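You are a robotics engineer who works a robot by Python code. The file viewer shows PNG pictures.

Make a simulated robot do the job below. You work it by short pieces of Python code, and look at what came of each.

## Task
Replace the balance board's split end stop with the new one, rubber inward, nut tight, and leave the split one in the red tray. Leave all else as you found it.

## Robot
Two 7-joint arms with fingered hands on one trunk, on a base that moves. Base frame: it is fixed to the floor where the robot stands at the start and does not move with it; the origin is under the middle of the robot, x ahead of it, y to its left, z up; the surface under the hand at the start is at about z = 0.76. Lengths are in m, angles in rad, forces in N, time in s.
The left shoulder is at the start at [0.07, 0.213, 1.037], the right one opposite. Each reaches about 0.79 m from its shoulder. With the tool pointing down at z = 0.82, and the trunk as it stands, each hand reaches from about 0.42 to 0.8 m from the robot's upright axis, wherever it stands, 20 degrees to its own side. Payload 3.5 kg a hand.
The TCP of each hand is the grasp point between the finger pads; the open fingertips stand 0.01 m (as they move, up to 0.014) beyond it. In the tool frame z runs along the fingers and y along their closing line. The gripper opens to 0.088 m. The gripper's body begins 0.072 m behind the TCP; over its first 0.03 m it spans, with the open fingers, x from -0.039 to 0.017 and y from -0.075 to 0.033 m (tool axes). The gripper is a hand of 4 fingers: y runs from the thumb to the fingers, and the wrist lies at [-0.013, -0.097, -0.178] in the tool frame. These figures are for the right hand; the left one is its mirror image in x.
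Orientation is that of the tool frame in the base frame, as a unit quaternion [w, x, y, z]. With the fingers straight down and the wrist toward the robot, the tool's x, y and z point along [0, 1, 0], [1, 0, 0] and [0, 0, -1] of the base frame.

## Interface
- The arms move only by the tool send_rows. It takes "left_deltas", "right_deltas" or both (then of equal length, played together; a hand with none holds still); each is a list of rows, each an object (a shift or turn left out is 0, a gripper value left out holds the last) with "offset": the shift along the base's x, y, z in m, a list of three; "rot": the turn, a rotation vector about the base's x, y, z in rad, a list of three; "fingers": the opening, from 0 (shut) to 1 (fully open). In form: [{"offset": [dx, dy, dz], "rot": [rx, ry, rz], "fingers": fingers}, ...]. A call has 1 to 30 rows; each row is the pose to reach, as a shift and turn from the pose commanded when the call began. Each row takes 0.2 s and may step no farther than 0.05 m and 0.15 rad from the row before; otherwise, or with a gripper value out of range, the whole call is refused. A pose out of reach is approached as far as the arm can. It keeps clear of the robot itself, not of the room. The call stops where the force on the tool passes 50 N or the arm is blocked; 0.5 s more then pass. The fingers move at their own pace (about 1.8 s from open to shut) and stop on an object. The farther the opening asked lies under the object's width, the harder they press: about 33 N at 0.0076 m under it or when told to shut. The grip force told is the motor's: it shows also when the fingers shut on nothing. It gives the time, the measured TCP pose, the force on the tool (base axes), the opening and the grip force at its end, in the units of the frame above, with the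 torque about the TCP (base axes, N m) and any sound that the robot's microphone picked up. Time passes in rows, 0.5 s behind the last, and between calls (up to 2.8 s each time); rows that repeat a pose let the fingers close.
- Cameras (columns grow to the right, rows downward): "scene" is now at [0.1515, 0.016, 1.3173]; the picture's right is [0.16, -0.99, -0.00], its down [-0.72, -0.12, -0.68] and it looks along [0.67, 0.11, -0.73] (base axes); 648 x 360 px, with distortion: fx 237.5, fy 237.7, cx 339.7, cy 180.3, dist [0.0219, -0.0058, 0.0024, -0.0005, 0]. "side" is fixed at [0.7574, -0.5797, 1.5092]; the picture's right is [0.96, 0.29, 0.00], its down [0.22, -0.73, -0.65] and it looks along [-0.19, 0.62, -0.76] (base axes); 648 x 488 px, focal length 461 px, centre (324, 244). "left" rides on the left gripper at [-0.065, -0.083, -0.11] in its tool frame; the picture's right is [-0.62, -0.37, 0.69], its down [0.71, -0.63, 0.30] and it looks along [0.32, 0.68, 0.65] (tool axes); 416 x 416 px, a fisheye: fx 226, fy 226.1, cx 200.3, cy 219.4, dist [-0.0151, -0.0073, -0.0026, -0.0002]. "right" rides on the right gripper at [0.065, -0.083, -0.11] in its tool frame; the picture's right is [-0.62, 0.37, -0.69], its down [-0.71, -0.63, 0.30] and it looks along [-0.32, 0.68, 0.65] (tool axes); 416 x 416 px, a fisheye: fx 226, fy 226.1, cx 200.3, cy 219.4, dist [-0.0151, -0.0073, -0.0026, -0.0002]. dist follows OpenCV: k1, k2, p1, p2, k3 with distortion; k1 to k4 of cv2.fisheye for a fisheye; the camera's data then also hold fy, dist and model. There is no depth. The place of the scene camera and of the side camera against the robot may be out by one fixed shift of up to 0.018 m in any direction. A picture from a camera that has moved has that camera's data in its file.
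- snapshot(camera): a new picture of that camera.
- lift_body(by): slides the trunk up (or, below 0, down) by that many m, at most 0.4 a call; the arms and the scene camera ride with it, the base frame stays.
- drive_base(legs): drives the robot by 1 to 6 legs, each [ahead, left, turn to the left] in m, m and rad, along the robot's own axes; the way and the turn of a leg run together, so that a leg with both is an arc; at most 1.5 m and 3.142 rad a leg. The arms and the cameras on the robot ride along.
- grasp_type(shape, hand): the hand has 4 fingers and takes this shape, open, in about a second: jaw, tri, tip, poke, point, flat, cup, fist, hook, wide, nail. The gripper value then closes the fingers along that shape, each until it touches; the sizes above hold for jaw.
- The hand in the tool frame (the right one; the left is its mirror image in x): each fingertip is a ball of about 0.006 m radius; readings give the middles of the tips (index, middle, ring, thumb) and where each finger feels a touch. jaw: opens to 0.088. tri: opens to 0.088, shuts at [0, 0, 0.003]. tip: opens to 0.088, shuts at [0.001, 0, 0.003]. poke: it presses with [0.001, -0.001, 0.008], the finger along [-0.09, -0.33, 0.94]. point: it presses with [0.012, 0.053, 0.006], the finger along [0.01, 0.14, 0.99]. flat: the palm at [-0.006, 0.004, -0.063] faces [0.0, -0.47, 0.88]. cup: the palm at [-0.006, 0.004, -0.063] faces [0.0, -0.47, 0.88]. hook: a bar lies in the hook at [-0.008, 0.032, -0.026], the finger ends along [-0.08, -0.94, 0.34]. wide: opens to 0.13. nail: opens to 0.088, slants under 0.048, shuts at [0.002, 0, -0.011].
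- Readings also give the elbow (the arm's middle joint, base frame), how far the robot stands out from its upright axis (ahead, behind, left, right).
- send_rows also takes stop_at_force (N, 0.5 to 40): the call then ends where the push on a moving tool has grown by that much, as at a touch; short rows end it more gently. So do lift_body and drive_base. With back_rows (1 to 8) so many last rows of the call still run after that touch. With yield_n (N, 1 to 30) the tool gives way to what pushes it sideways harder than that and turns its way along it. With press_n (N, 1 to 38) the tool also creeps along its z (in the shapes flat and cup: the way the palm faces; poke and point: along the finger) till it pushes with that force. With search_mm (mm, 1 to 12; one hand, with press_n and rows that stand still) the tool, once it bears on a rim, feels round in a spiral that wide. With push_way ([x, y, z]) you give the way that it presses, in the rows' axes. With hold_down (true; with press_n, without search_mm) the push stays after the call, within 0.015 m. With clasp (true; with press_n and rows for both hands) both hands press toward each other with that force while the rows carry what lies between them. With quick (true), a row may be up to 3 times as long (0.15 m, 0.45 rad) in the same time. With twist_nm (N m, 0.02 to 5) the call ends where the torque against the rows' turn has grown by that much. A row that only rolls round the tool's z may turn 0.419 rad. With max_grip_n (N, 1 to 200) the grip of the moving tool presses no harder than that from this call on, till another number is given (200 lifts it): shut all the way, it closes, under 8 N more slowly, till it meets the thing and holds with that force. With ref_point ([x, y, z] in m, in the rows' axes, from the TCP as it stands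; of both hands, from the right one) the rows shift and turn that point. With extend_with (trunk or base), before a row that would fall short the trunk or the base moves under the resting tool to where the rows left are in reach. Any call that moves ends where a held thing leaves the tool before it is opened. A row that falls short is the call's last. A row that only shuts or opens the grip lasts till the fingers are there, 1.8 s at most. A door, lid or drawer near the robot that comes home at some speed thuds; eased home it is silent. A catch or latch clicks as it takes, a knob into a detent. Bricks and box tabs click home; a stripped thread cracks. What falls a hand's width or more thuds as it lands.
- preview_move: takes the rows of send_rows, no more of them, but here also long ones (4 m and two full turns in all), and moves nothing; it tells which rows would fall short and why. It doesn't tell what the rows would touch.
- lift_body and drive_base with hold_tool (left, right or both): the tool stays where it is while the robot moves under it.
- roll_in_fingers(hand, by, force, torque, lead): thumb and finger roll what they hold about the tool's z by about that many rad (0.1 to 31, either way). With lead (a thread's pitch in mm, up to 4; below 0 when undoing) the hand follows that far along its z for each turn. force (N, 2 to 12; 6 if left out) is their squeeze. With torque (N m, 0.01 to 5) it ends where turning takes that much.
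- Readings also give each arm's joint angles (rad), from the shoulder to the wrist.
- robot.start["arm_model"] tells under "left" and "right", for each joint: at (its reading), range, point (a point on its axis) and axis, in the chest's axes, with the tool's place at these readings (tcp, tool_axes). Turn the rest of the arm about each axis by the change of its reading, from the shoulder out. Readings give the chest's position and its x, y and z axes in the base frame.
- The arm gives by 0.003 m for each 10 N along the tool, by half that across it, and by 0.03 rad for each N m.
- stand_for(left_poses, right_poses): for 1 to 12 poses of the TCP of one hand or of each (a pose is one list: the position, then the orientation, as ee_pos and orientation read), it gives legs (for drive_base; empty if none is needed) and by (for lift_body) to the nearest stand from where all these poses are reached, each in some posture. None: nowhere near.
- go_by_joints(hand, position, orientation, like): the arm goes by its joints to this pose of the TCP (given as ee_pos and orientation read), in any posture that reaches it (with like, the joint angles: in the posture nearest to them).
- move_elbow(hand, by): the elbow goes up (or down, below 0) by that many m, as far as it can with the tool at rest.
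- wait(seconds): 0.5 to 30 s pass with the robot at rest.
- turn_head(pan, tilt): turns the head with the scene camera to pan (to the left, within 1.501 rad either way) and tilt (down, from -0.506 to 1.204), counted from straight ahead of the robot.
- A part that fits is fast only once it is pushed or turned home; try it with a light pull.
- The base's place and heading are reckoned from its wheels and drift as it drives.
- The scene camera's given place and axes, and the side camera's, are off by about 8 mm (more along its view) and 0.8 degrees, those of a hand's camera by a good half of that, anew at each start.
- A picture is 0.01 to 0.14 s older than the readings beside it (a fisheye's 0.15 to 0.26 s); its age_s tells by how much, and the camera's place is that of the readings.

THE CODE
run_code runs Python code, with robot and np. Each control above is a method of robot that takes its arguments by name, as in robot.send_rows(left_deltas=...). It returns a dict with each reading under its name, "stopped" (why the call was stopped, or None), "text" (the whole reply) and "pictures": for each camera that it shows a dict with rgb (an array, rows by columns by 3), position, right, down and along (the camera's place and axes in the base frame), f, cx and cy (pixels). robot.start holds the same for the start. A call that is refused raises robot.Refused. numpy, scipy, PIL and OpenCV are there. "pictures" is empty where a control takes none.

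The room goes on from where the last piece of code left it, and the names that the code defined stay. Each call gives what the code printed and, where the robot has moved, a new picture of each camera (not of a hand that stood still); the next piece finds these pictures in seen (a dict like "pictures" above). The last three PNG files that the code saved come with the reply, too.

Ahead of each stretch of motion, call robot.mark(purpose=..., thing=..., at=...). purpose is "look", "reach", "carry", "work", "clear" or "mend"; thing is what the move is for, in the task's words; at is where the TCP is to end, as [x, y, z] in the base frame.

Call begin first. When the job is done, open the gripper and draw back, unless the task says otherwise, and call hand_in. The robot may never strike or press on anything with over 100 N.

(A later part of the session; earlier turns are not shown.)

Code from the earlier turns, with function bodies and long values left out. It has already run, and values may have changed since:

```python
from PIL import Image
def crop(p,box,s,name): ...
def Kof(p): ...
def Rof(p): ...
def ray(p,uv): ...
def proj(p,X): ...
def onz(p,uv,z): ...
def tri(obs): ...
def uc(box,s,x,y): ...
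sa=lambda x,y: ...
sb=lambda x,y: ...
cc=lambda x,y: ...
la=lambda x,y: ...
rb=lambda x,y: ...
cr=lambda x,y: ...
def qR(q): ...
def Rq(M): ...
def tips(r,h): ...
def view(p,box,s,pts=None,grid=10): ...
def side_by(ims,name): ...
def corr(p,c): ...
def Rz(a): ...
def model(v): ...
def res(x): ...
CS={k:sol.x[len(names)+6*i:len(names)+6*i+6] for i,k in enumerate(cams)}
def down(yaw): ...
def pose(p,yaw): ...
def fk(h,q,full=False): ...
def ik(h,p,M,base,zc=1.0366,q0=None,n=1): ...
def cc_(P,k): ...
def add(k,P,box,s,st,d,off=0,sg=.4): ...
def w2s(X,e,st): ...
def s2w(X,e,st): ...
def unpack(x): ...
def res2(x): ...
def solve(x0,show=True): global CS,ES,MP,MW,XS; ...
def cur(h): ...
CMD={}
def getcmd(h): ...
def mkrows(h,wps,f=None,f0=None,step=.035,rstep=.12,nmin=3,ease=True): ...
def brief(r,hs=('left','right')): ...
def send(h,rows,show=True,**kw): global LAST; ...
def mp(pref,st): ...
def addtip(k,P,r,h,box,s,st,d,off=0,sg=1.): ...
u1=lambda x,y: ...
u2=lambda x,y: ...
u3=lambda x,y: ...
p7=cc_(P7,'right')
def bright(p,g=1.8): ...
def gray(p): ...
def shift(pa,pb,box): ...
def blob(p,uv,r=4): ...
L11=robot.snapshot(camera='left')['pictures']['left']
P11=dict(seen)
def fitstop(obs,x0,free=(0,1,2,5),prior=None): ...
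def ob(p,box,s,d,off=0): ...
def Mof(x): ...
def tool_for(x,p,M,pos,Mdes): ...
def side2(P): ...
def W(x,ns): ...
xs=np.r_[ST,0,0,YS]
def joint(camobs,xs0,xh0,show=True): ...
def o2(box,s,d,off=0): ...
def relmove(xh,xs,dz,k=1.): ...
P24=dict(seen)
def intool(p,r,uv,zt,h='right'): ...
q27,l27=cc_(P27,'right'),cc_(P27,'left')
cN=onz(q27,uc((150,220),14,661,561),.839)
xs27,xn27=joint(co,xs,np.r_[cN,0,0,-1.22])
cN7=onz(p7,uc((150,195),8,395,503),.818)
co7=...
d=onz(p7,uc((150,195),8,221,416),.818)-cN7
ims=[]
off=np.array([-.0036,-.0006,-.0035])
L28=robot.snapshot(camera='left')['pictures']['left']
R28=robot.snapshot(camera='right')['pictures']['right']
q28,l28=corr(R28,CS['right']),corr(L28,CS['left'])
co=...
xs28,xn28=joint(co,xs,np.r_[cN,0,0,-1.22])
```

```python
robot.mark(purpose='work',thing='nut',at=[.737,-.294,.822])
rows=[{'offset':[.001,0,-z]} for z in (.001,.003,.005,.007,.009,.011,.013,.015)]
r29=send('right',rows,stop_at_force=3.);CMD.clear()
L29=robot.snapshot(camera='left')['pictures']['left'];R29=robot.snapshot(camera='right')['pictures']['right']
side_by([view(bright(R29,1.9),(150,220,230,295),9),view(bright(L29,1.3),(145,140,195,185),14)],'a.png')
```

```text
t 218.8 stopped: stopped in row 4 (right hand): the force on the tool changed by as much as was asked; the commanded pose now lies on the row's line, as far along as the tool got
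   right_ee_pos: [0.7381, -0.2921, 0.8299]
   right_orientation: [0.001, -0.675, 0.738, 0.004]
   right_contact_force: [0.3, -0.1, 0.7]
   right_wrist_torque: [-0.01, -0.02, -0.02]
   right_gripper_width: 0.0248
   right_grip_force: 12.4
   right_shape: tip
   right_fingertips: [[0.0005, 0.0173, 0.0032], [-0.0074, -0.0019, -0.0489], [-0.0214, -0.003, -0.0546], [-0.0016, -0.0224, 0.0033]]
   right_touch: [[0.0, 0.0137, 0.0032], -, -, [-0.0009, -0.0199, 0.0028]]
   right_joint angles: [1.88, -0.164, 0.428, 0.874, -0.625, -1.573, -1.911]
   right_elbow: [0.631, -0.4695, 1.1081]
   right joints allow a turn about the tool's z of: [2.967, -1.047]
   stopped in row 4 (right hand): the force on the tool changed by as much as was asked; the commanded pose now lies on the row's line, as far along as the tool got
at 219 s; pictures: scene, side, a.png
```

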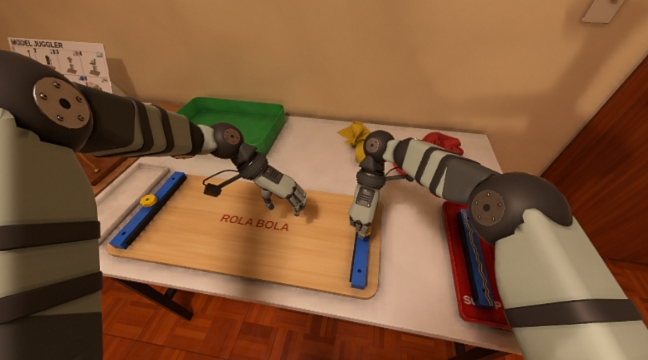

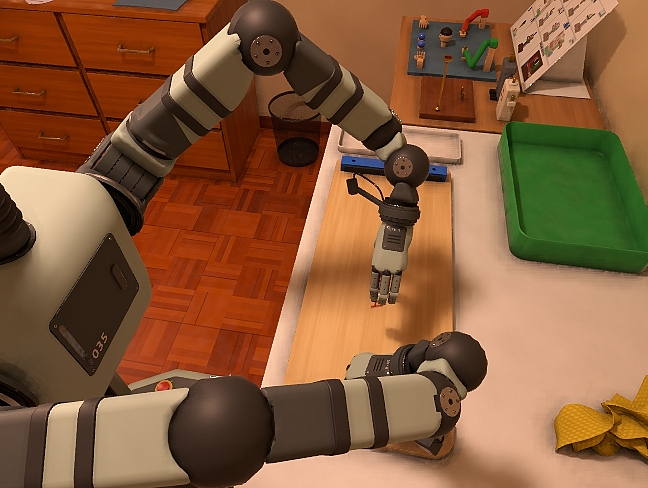

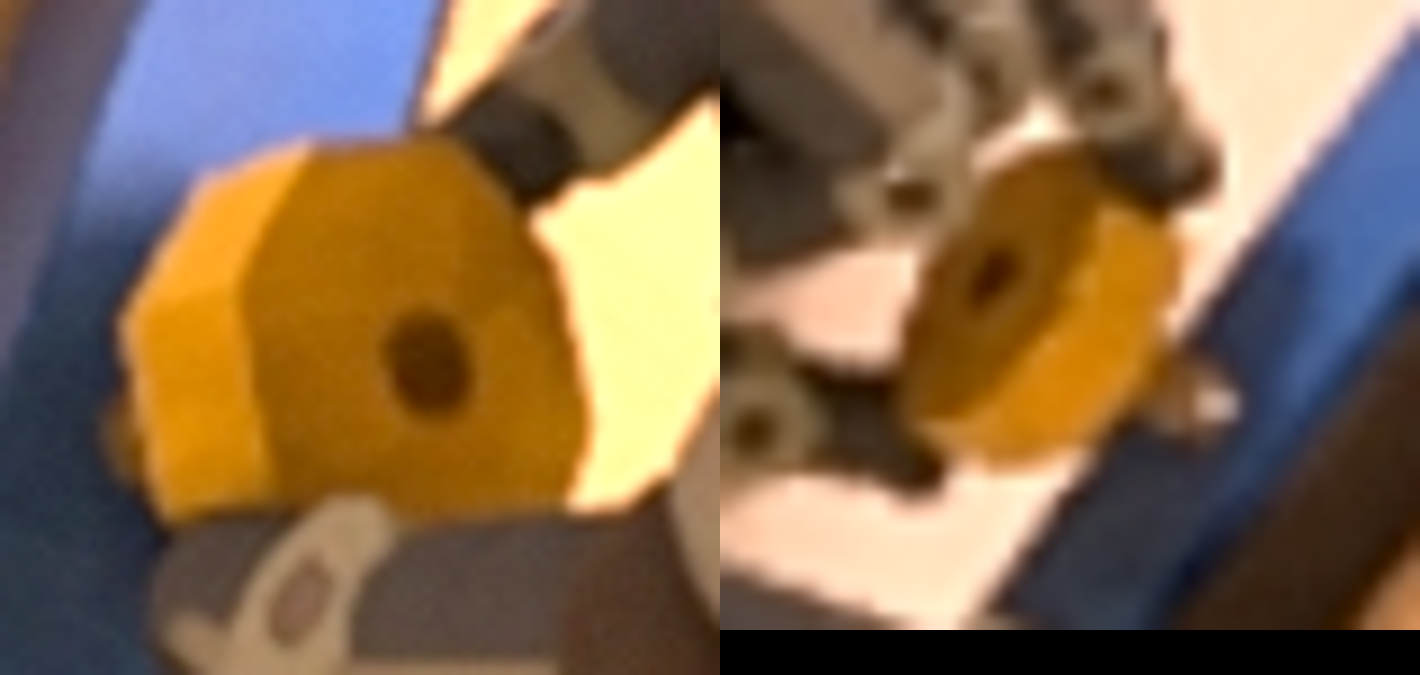

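```python
q29,l29=corr(R29,CS['right']),corr(L29,CS['left'])
view(bright(q29,1.5),(100,145,240,410),5).save('a.png')
view(bright(q29,1.9),(150,220,230,295),14).save('b.png')
view(bright(l29,1.3),(140,95,255,195),11).save('c.png')
```

```text
at 219 s; pictures: a.png, b.png, c.png
```

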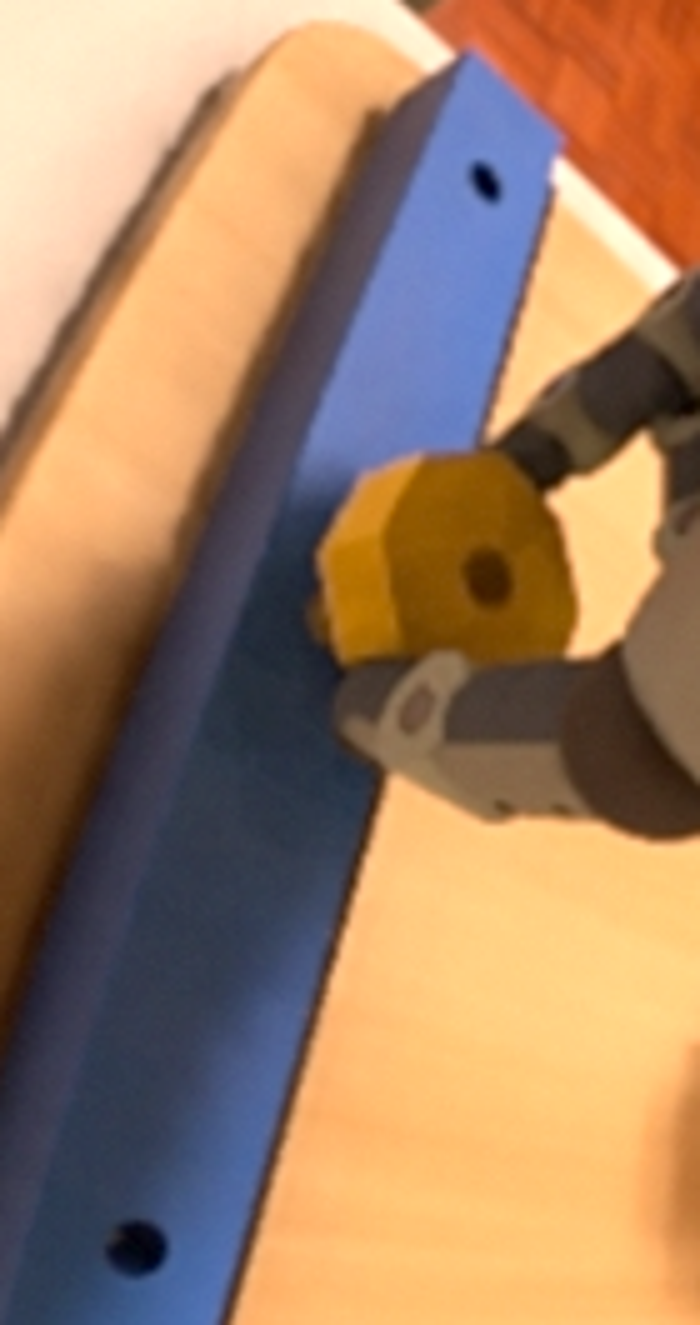

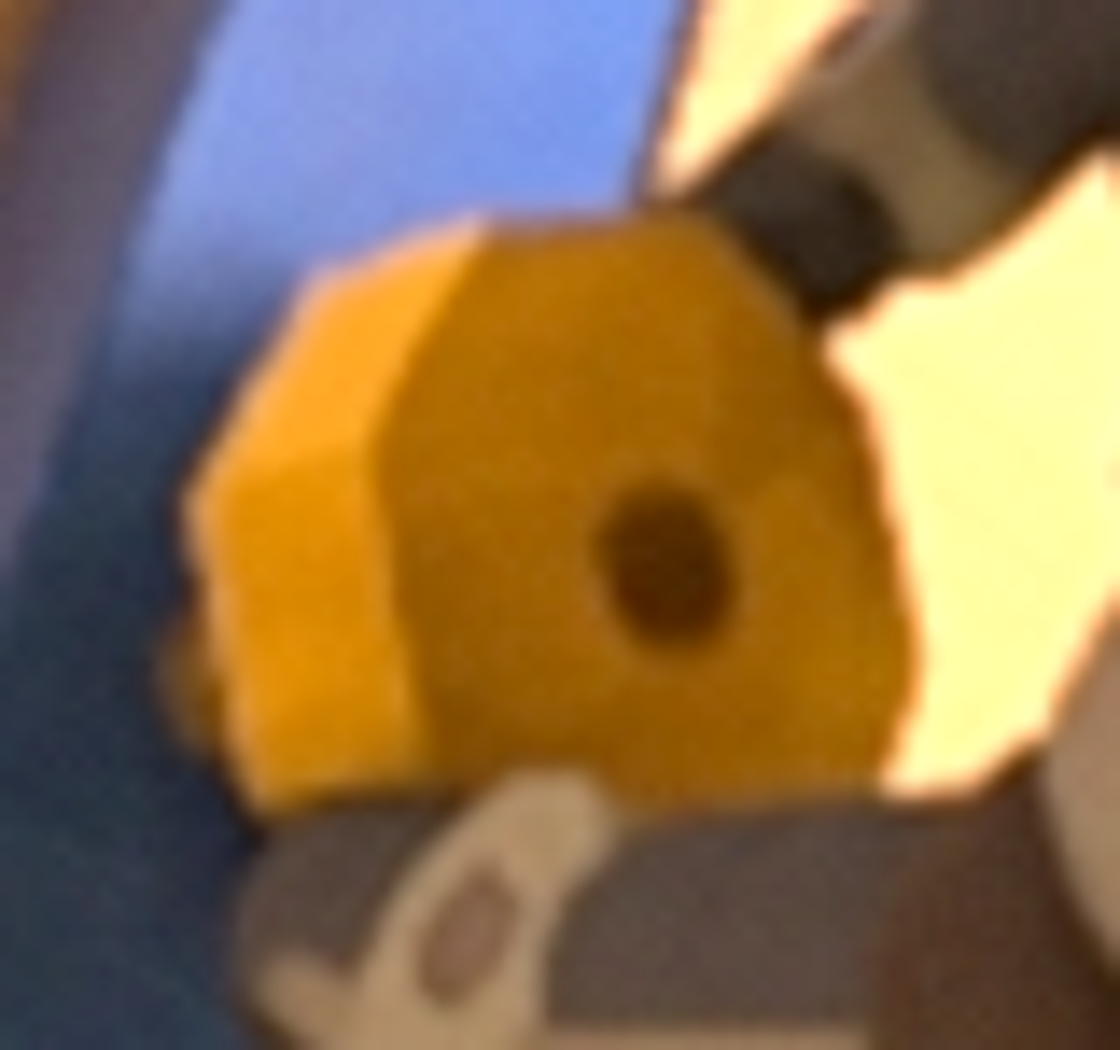

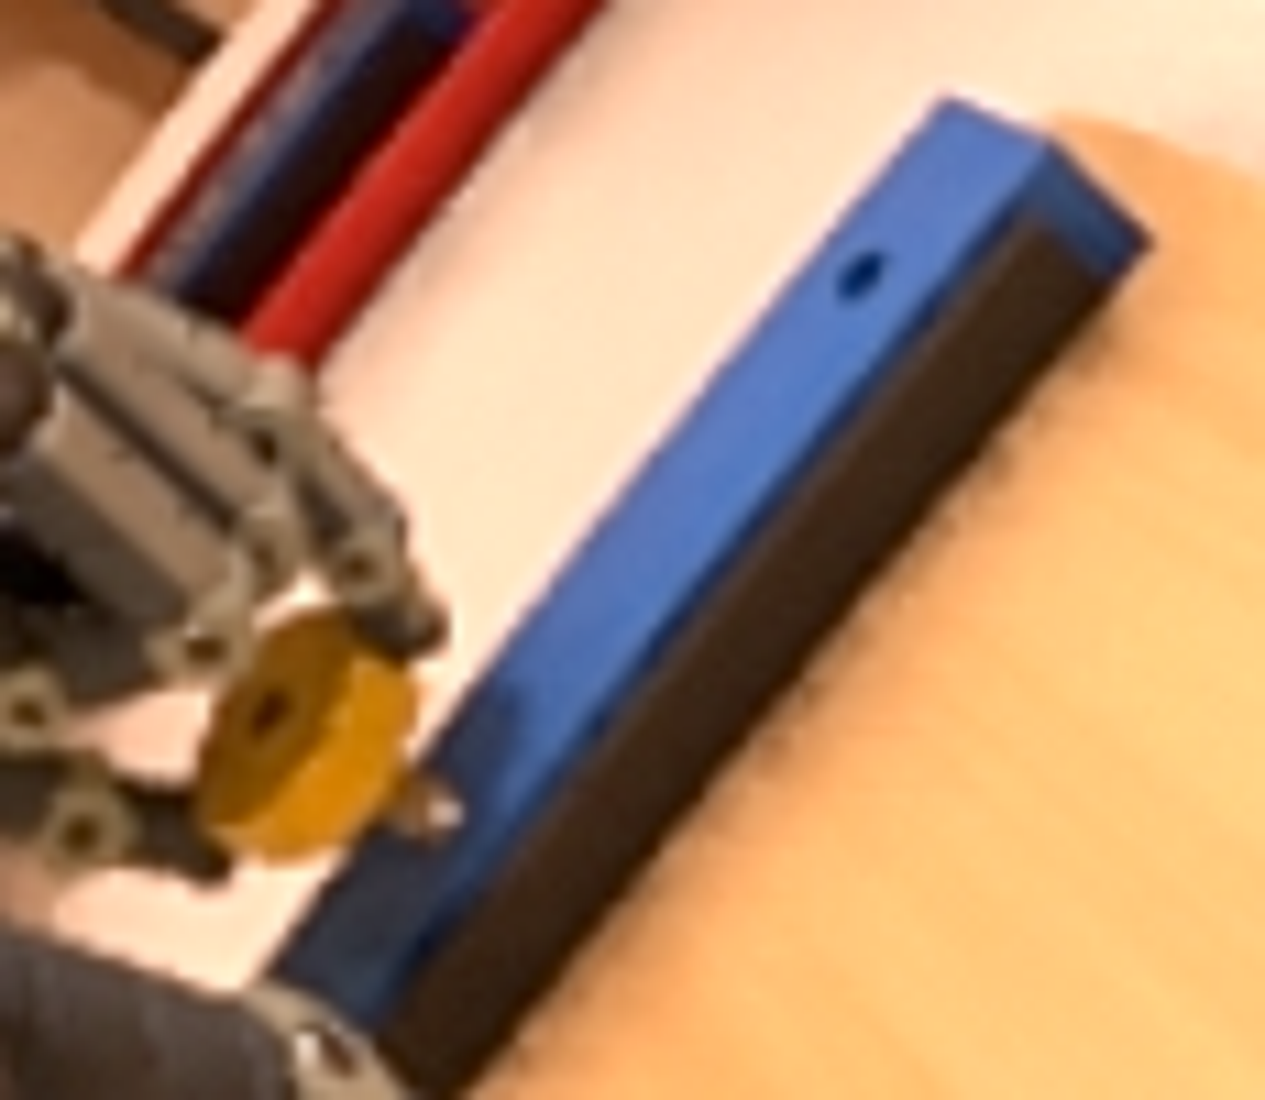

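```python
co=[(q29,.003,o2((100,145),5,dict(hn=(485,182),hf=(136,1248),nrt=(469,47),nlt=(565,139))),
   o2((150,220),14,dict(hc=(669,568),v0=(375,456),v1=(428,757),v7=(486,226),v6=(697,216),v5=(858,400),v4=(919,670),w0=(187,503),w1=(252,813),w7=(308,289)))),
(l29,.003,co[1][2],o2((140,95),11,dict(hc=(268,712))))]
xs29,xn29=joint(co,xs,np.r_[cN,0,0,-1.22])
print('bottom - stud',W(xn29,['bot'])[0]-W(xs29,['top'])[0],'axis',Mof(xn29)[:,2],Mof(xn28)[:,2])
# same method on the picture where the nut was just off its thread but still on the stud
q11,l11=cc_(P11,'right'),corr(L11,CS['left'])
view(bright(q11,1.8),(0,180,250,400),5).save('a.png')
view(bright(l11,1.3),(160,85,290,195),10).save('b.png')
```

```text
pins [ 0.7411 -0.2953  0.8004  0.      0.      0.1276] held [ 0.7403 -0.2947  0.8318  0.026  -0.042  -1.2239] 
 diff [-0.0008  0.0006  0.0314 -1.3514] sd [0.0005 0.0004 0.0005 0.0143] tilt sd [0.0228 0.0196] cost 6.824266750995834
bottom - stud [-0.0002  0.0001  0.0002] axis [-0.0387  0.0307  0.9988] [-0.0341 -0.0048  0.9994]
at 219 s; pictures: a.png, b.png
```

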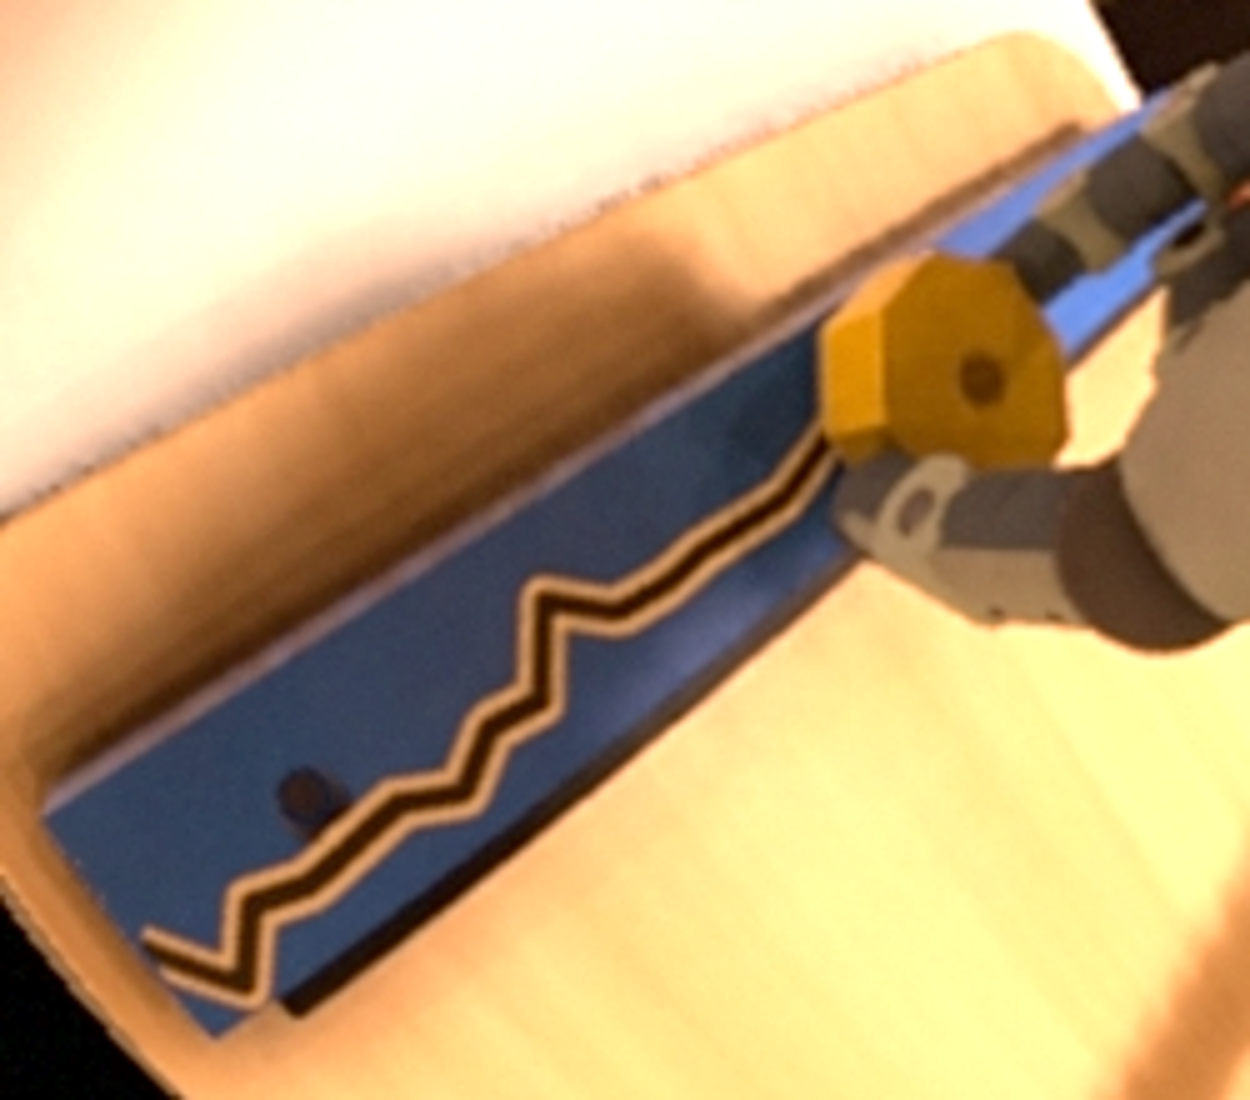

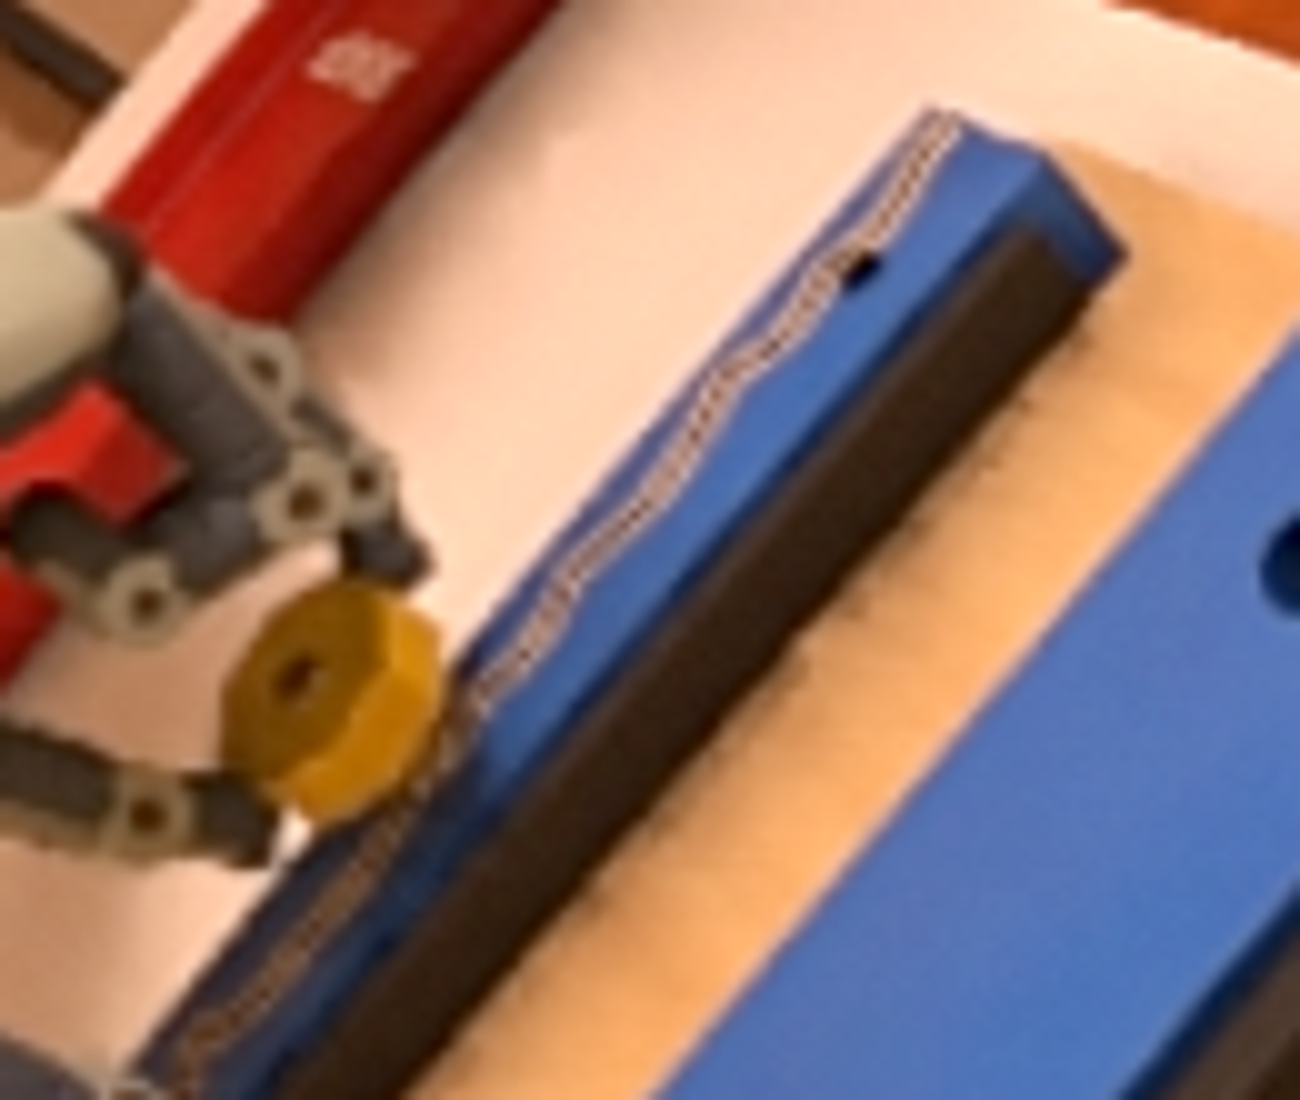

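```python
robot.mark(purpose='work',thing='nut',at=[.737,-.294,.823])
r30=send('right',[{'offset':[0,0,0]}]*3,press_n=5,search_mm=2,max_grip_n=20);CMD.clear()
L30=robot.snapshot(camera='left')['pictures']['left'];R30=robot.snapshot(camera='right')['pictures']['right']
side_by([view(bright(R30,1.9),(150,220,230,295),9),view(bright(L30,1.3),(145,140,195,185),14)],'a.png')
```

```text
t 236.8 stopped: None
   right_ee_pos: [0.7381, -0.2919, 0.8198]
   right_orientation: [0.002, -0.675, 0.738, 0.001]
   right_contact_force: [-0.5, 0.5, 4.2]
   right_mean force: [0.73, 1.02, 3.08]
   right_wrist_torque: [0.03, 0.03, 0.04]
   right_gripper_width: 0.0221
   right_grip_force: 19.7
   right_shape: tip
   right_fingertips: [[0.0008, 0.0164, 0.0031], [-0.0074, -0.0019, -0.0489], [-0.0214, -0.003, -0.0546], [0.0017, -0.0234, 0.0019]]
   right_touch: [[0.0014, 0.0128, 0.0028], -, -, [0.0014, -0.0193, 0.0018]]
   right_joint angles: [1.85, -0.173, 0.414, 0.846, -0.635, -1.571, -1.911]
   right_elbow: [0.6306, -0.4677, 1.1013]
   right joints allow a turn about the tool's z of: [2.967, -0.873]
   the right tool went since the first touch: [0.0004, 0.0001, -0.0005]
at 237 s; pictures: scene, right, side, a.png
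```

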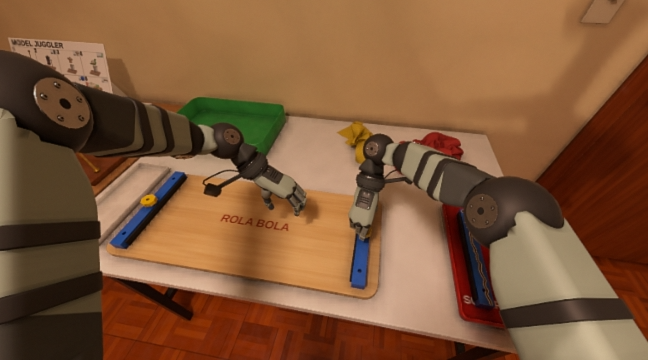

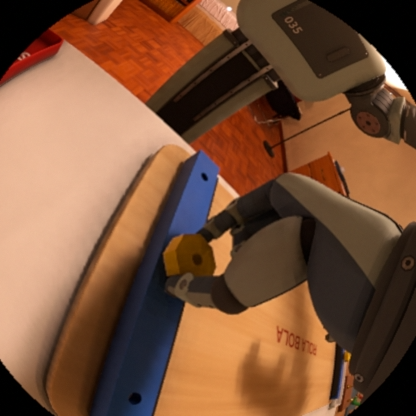

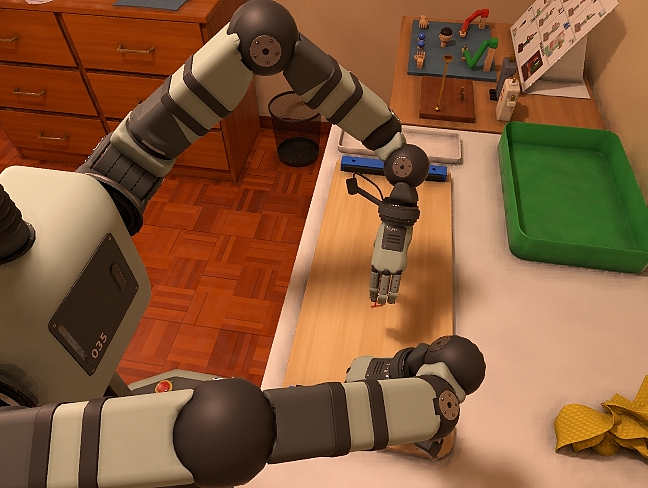

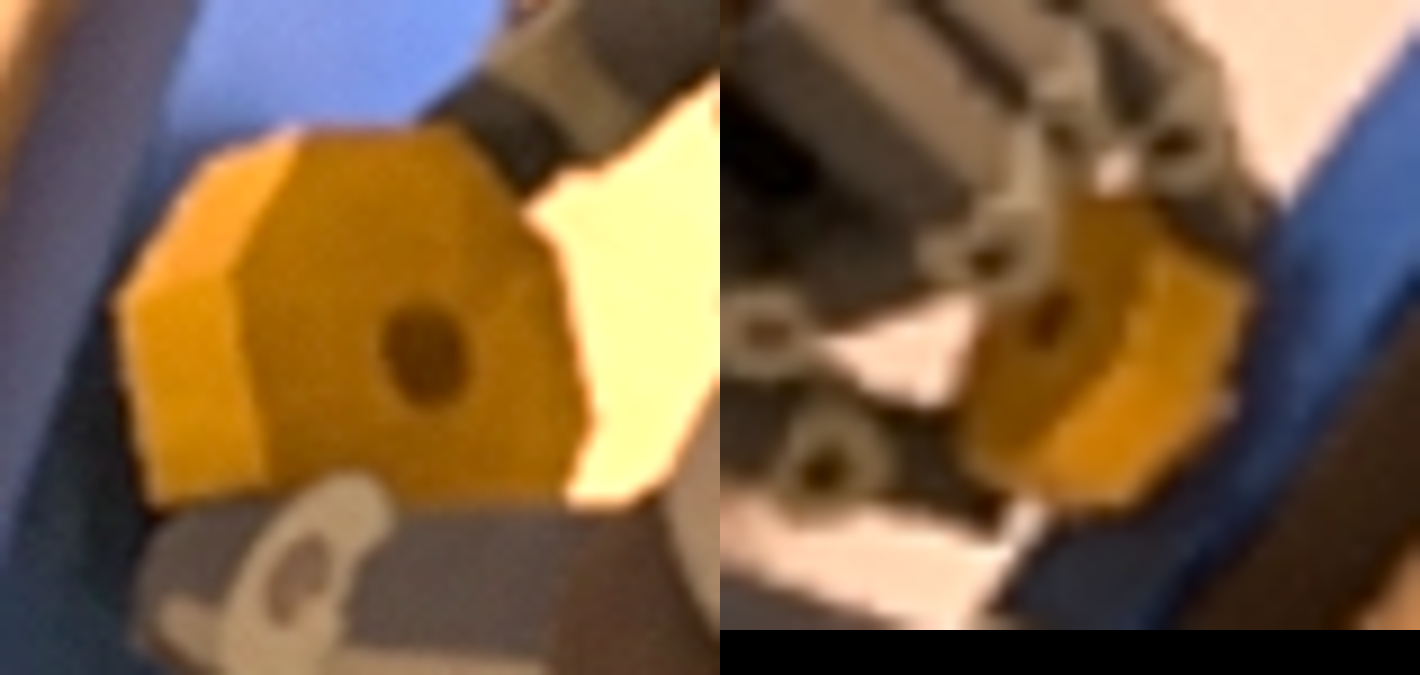

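```python
def nut_h(Lp,uv0):
    p=corr(Lp,CS['left']);uv=blob(Lp,uv0,2)
    b=np.array(uc((140,95),11,438,814));B=onz(p,b,.8005)
    hs=np.arange(0.01,.04,.0001);pr=proj(p,B+np.outer(hs,[0,0,1]));i=np.argmin(np.linalg.norm(pr-uv,axis=1));return uv,round(hs[i],4),pr[i]-uv
print(nut_h(L30,(168,162.5)),nut_h(L29,uc((140,95),11,268,712)))
robot.mark(purpose='work',thing='nut',at=[.739,-.292,.815])
r31=robot.roll_in_fingers(hand='right',by=31,force=8,torque=.3,lead=1.3);LAST=r31;CMD.clear()
brief(r31,('right',))
L31=robot.snapshot(camera='left')['pictures']['left'];R31=robot.snapshot(camera='right')['pictures']['right']
side_by([view(bright(R31,1.5),(150,220,230,295),9),view(bright(L31,1.3),(145,140,195,185),14)],'a.png')
```

```text
(array([168.0433, 162.3303]), np.float64(0.0225), array([ 0.1142, -0.2453])) (array([163.9505, 159.2363]), np.float64(0.0309), array([-0.1852,  0.3313]))
t 296.1 stopped: None
   right_ee_pos: [0.7368, -0.2924, 0.8158]
   right_orientation: [0.002, -0.675, 0.738, 0.002]
   right_contact_force: [-0.1, 0.1, 0.4]
   right_wrist_torque: [0.02, -0.01, 0.01]
   right_gripper_width: 0.0332
   right_grip_force: 0.0
   right_shape: tip
   right_fingertips: [[0.0004, 0.0205, 0.004], [-0.007, -0.0014, -0.0431], [-0.021, -0.0041, -0.0505], [0.0023, -0.027, 0.0029]]
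   right_joint angles: [1.845, -0.175, 0.403, 0.85, -0.639, -1.557, -1.913]
   right_elbow: [0.6323, -0.4691, 1.0987]
   fingers rolled: 17.733
   strokes: 30
at 296 s; pictures: scene, right, side, a.png
```

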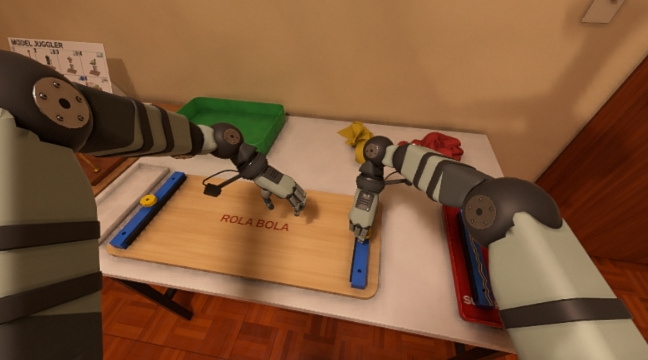

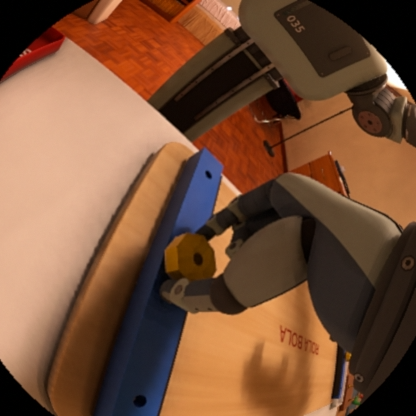

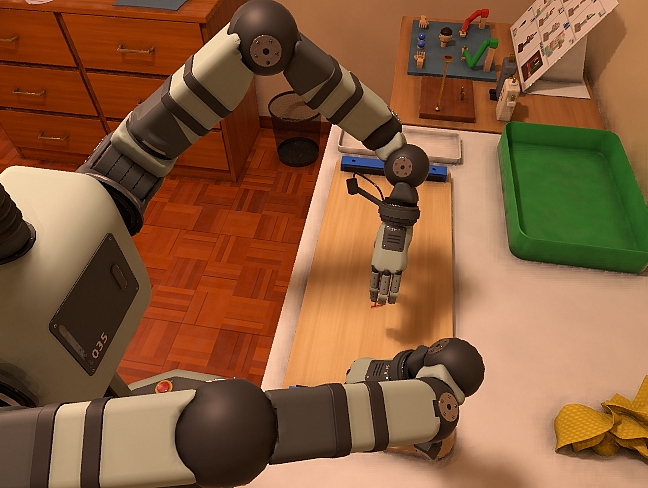

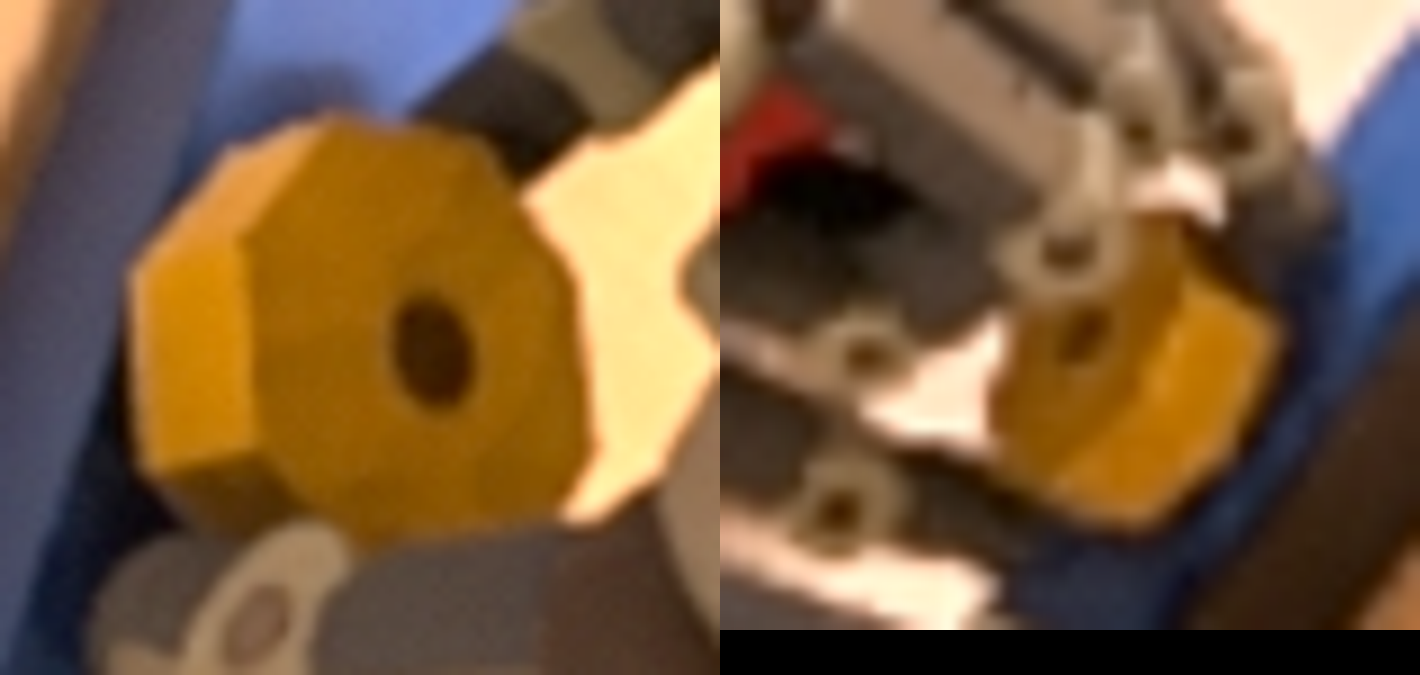

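```python
print(nut_h(L31,(170.4,163.7)))
robot.mark(purpose='work',thing='nut',at=[.737,-.292,.814])
r32=robot.roll_in_fingers(hand='right',by=14,force=8,torque=.3,lead=1.3);LAST=r32;CMD.clear()
brief(r32,('right',))
L32=robot.snapshot(camera='left')['pictures']['left'];R32=robot.snapshot(camera='right')['pictures']['right']
side_by([view(bright(R32,1.5),(150,220,230,295),9),view(bright(L32,1.3),(145,140,195,185),14)],'a.png')
```

```text
(array([170.5108, 163.4275]), np.float64(0.0179), array([-0.0039,  0.0029]))
t 366.3 stopped: the twist at the wrist rose to the torque asked for
   right_ee_pos: [0.7347, -0.2892, 0.8056]
   right_orientation: [0.009, 0.093, 0.995, 0.037]
   right_contact_force: [-0.1, -0.5, 0.4]
   right_mean force: [-0.63, 0.13, 0.47]
   right_wrist_torque: [-0.01, 0.01, 0.01]
   right_gripper_width: 0.0758
   right_grip_force: 0.0
   right_shape: tip
   right_fingertips: [[0.0003, 0.0471, 0.0017], [-0.0077, -0.0029, -0.0399], [-0.0212, -0.0066, -0.0462], [-0.0005, -0.0471, 0.001]]
   right_joint angles: [2.227, 0.077, 0.38, 1.826, -0.295, -0.098, -1.059]
   right_elbow: [0.6063, -0.5471, 1.2035]
   fingers rolled: 4.608
   strokes: 10
   stopped: the twist at the wrist rose to the torque asked for
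at 366 s; pictures: scene, right, side, a.png
```

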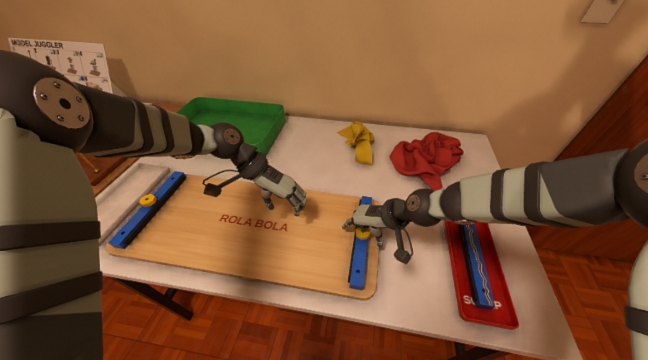

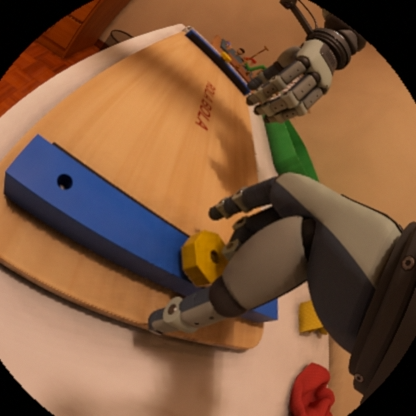

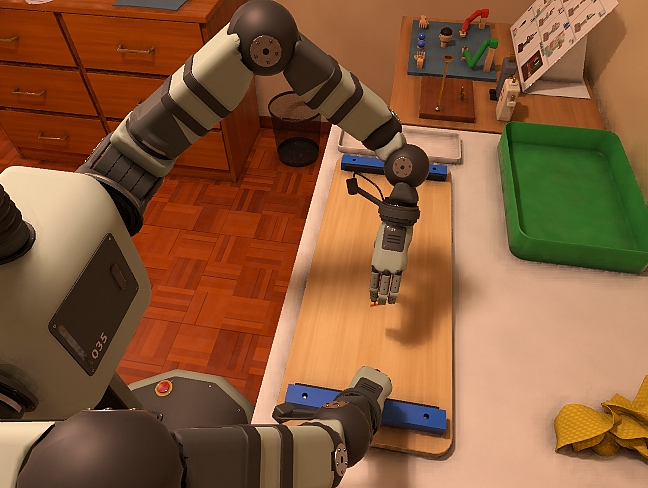

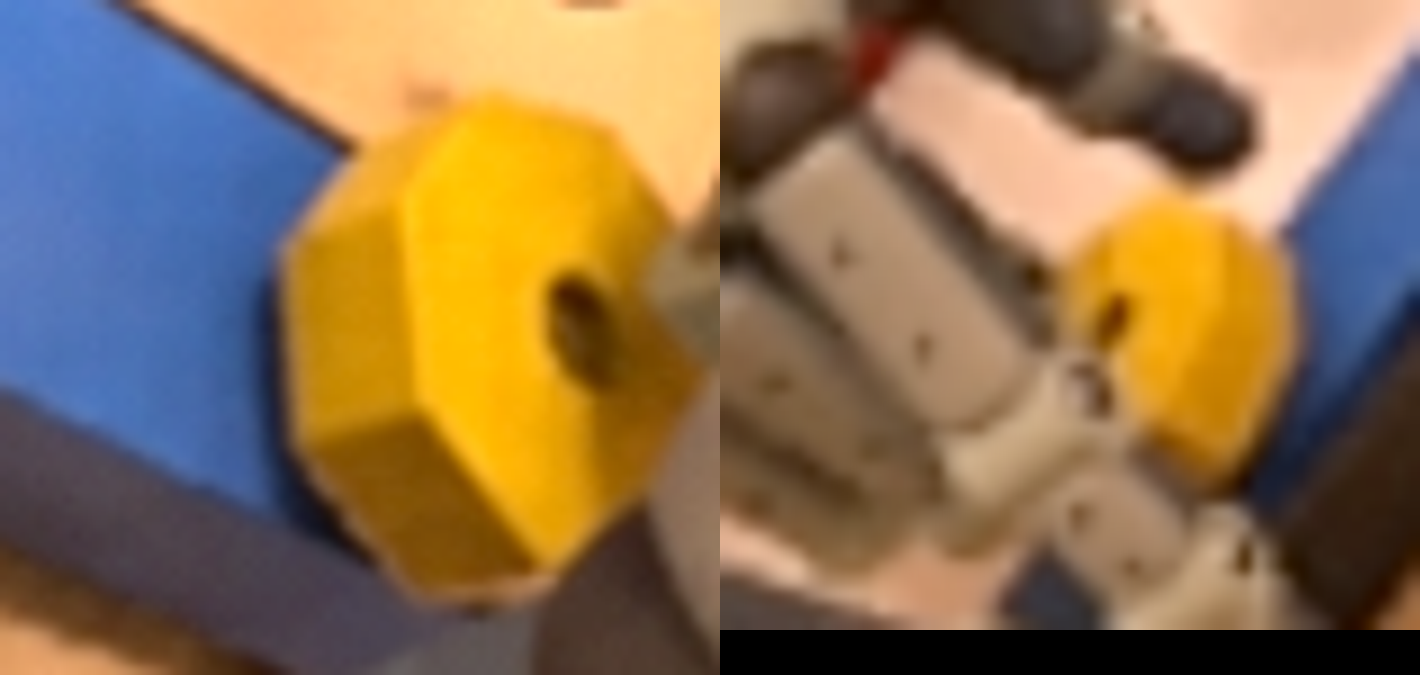

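```python
print(r32['text'])
P32=dict(seen);q32=corr(R32,CS['right']);l32=corr(L32,CS['left'])
view(q32,(0,125,290,335),5).save('a.png')
side_by([view(l32,(140,95,255,195),8),view(cc_(P32,'scene'),(335,185,395,300),7)],'b.png')
o=Image.new('RGB',(1330,1050));o.paste(view(P24['side'],(275,370,465,465),5),(0,0));o.paste(view(P32['side'],(275,370,465,465),5),(0,525));o.save('c.png')
for uv in [(305,397),(427.5,417.5),(394,159)]: print(blob(P24['side'],uv,3),blob(P32['side'],np.array(uv)+[-1,-1],3))
```

```text
time_s: 366.3
left_ee_pos: [0.7131, -0.0979, 0.8649]
left_orientation: [-0.002, 0.999, 0.045, -0.002]
left_contact_force: [-0.5, -0.9, -1.1]
left_mean force: [-0.05, -0.02, 0.07]
left_wrist_torque: [0.01, 0.0, 0.01]
left_gripper_width: 0.0541
left_grip_force: 0.0
left_shape: jaw
left_fingertips: [[-0.0052, 0.0322, 0.0037], [0.0092, 0.032, 0.0026], [0.0234, 0.0329, 0.0001], [0.0002, -0.0339, 0.0028]]
left_joint angles: [2.379, 0.283, -0.169, 1.637, -0.77, -0.784, -1.381]
left_elbow: [0.507, -0.0289, 1.2306]
right_ee_pos: [0.7347, -0.2892, 0.8056]
right_orientation: [0.009, 0.093, 0.995, 0.037]
right_contact_force: [-0.1, -0.5, 0.4]
right_mean force: [-0.63, 0.13, 0.47]
right_wrist_torque: [-0.01, 0.01, 0.01]
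right_gripper_width: 0.0758
right_grip_force: 0.0
right_shape: tip
right_fingertips: [[0.0003, 0.0471, 0.0017], [-0.0077, -0.0029, -0.0399], [-0.0212, -0.0066, -0.0462], [-0.0005, -0.0471, 0.001]]
right_joint angles: [2.227, 0.077, 0.38, 1.826, -0.295, -0.098, -1.059]
right_elbow: [0.6063, -0.5471, 1.2035]
trunk travel left (down, up): [-0.61, 0.23]
robot x, y, heading: [0.2552, -0.36, 0.127]
stands out: [0.545, 0.265, 0.398, 0.282]
chest position: [0.2645, -0.3623, 1.0478]
chest axes: [[0.9919, 0.1266, -0.0036], [-0.1266, 0.992, -0.0007], [0.0034, 0.0012, 1.0]]
head pan, tilt: [0.161, 0.817]
fingers rolled: 4.608
strokes: 10
stopped: the twist at the wrist rose to the torque asked for
[305.4065 396.5414] [304.4072 394.5064]
[427.3731 416.9655] [426.1293 415.3942]
[391.9139 158.7139] [390.1306 155.2135]
at 366 s; pictures: a.png, b.png, c.png
```

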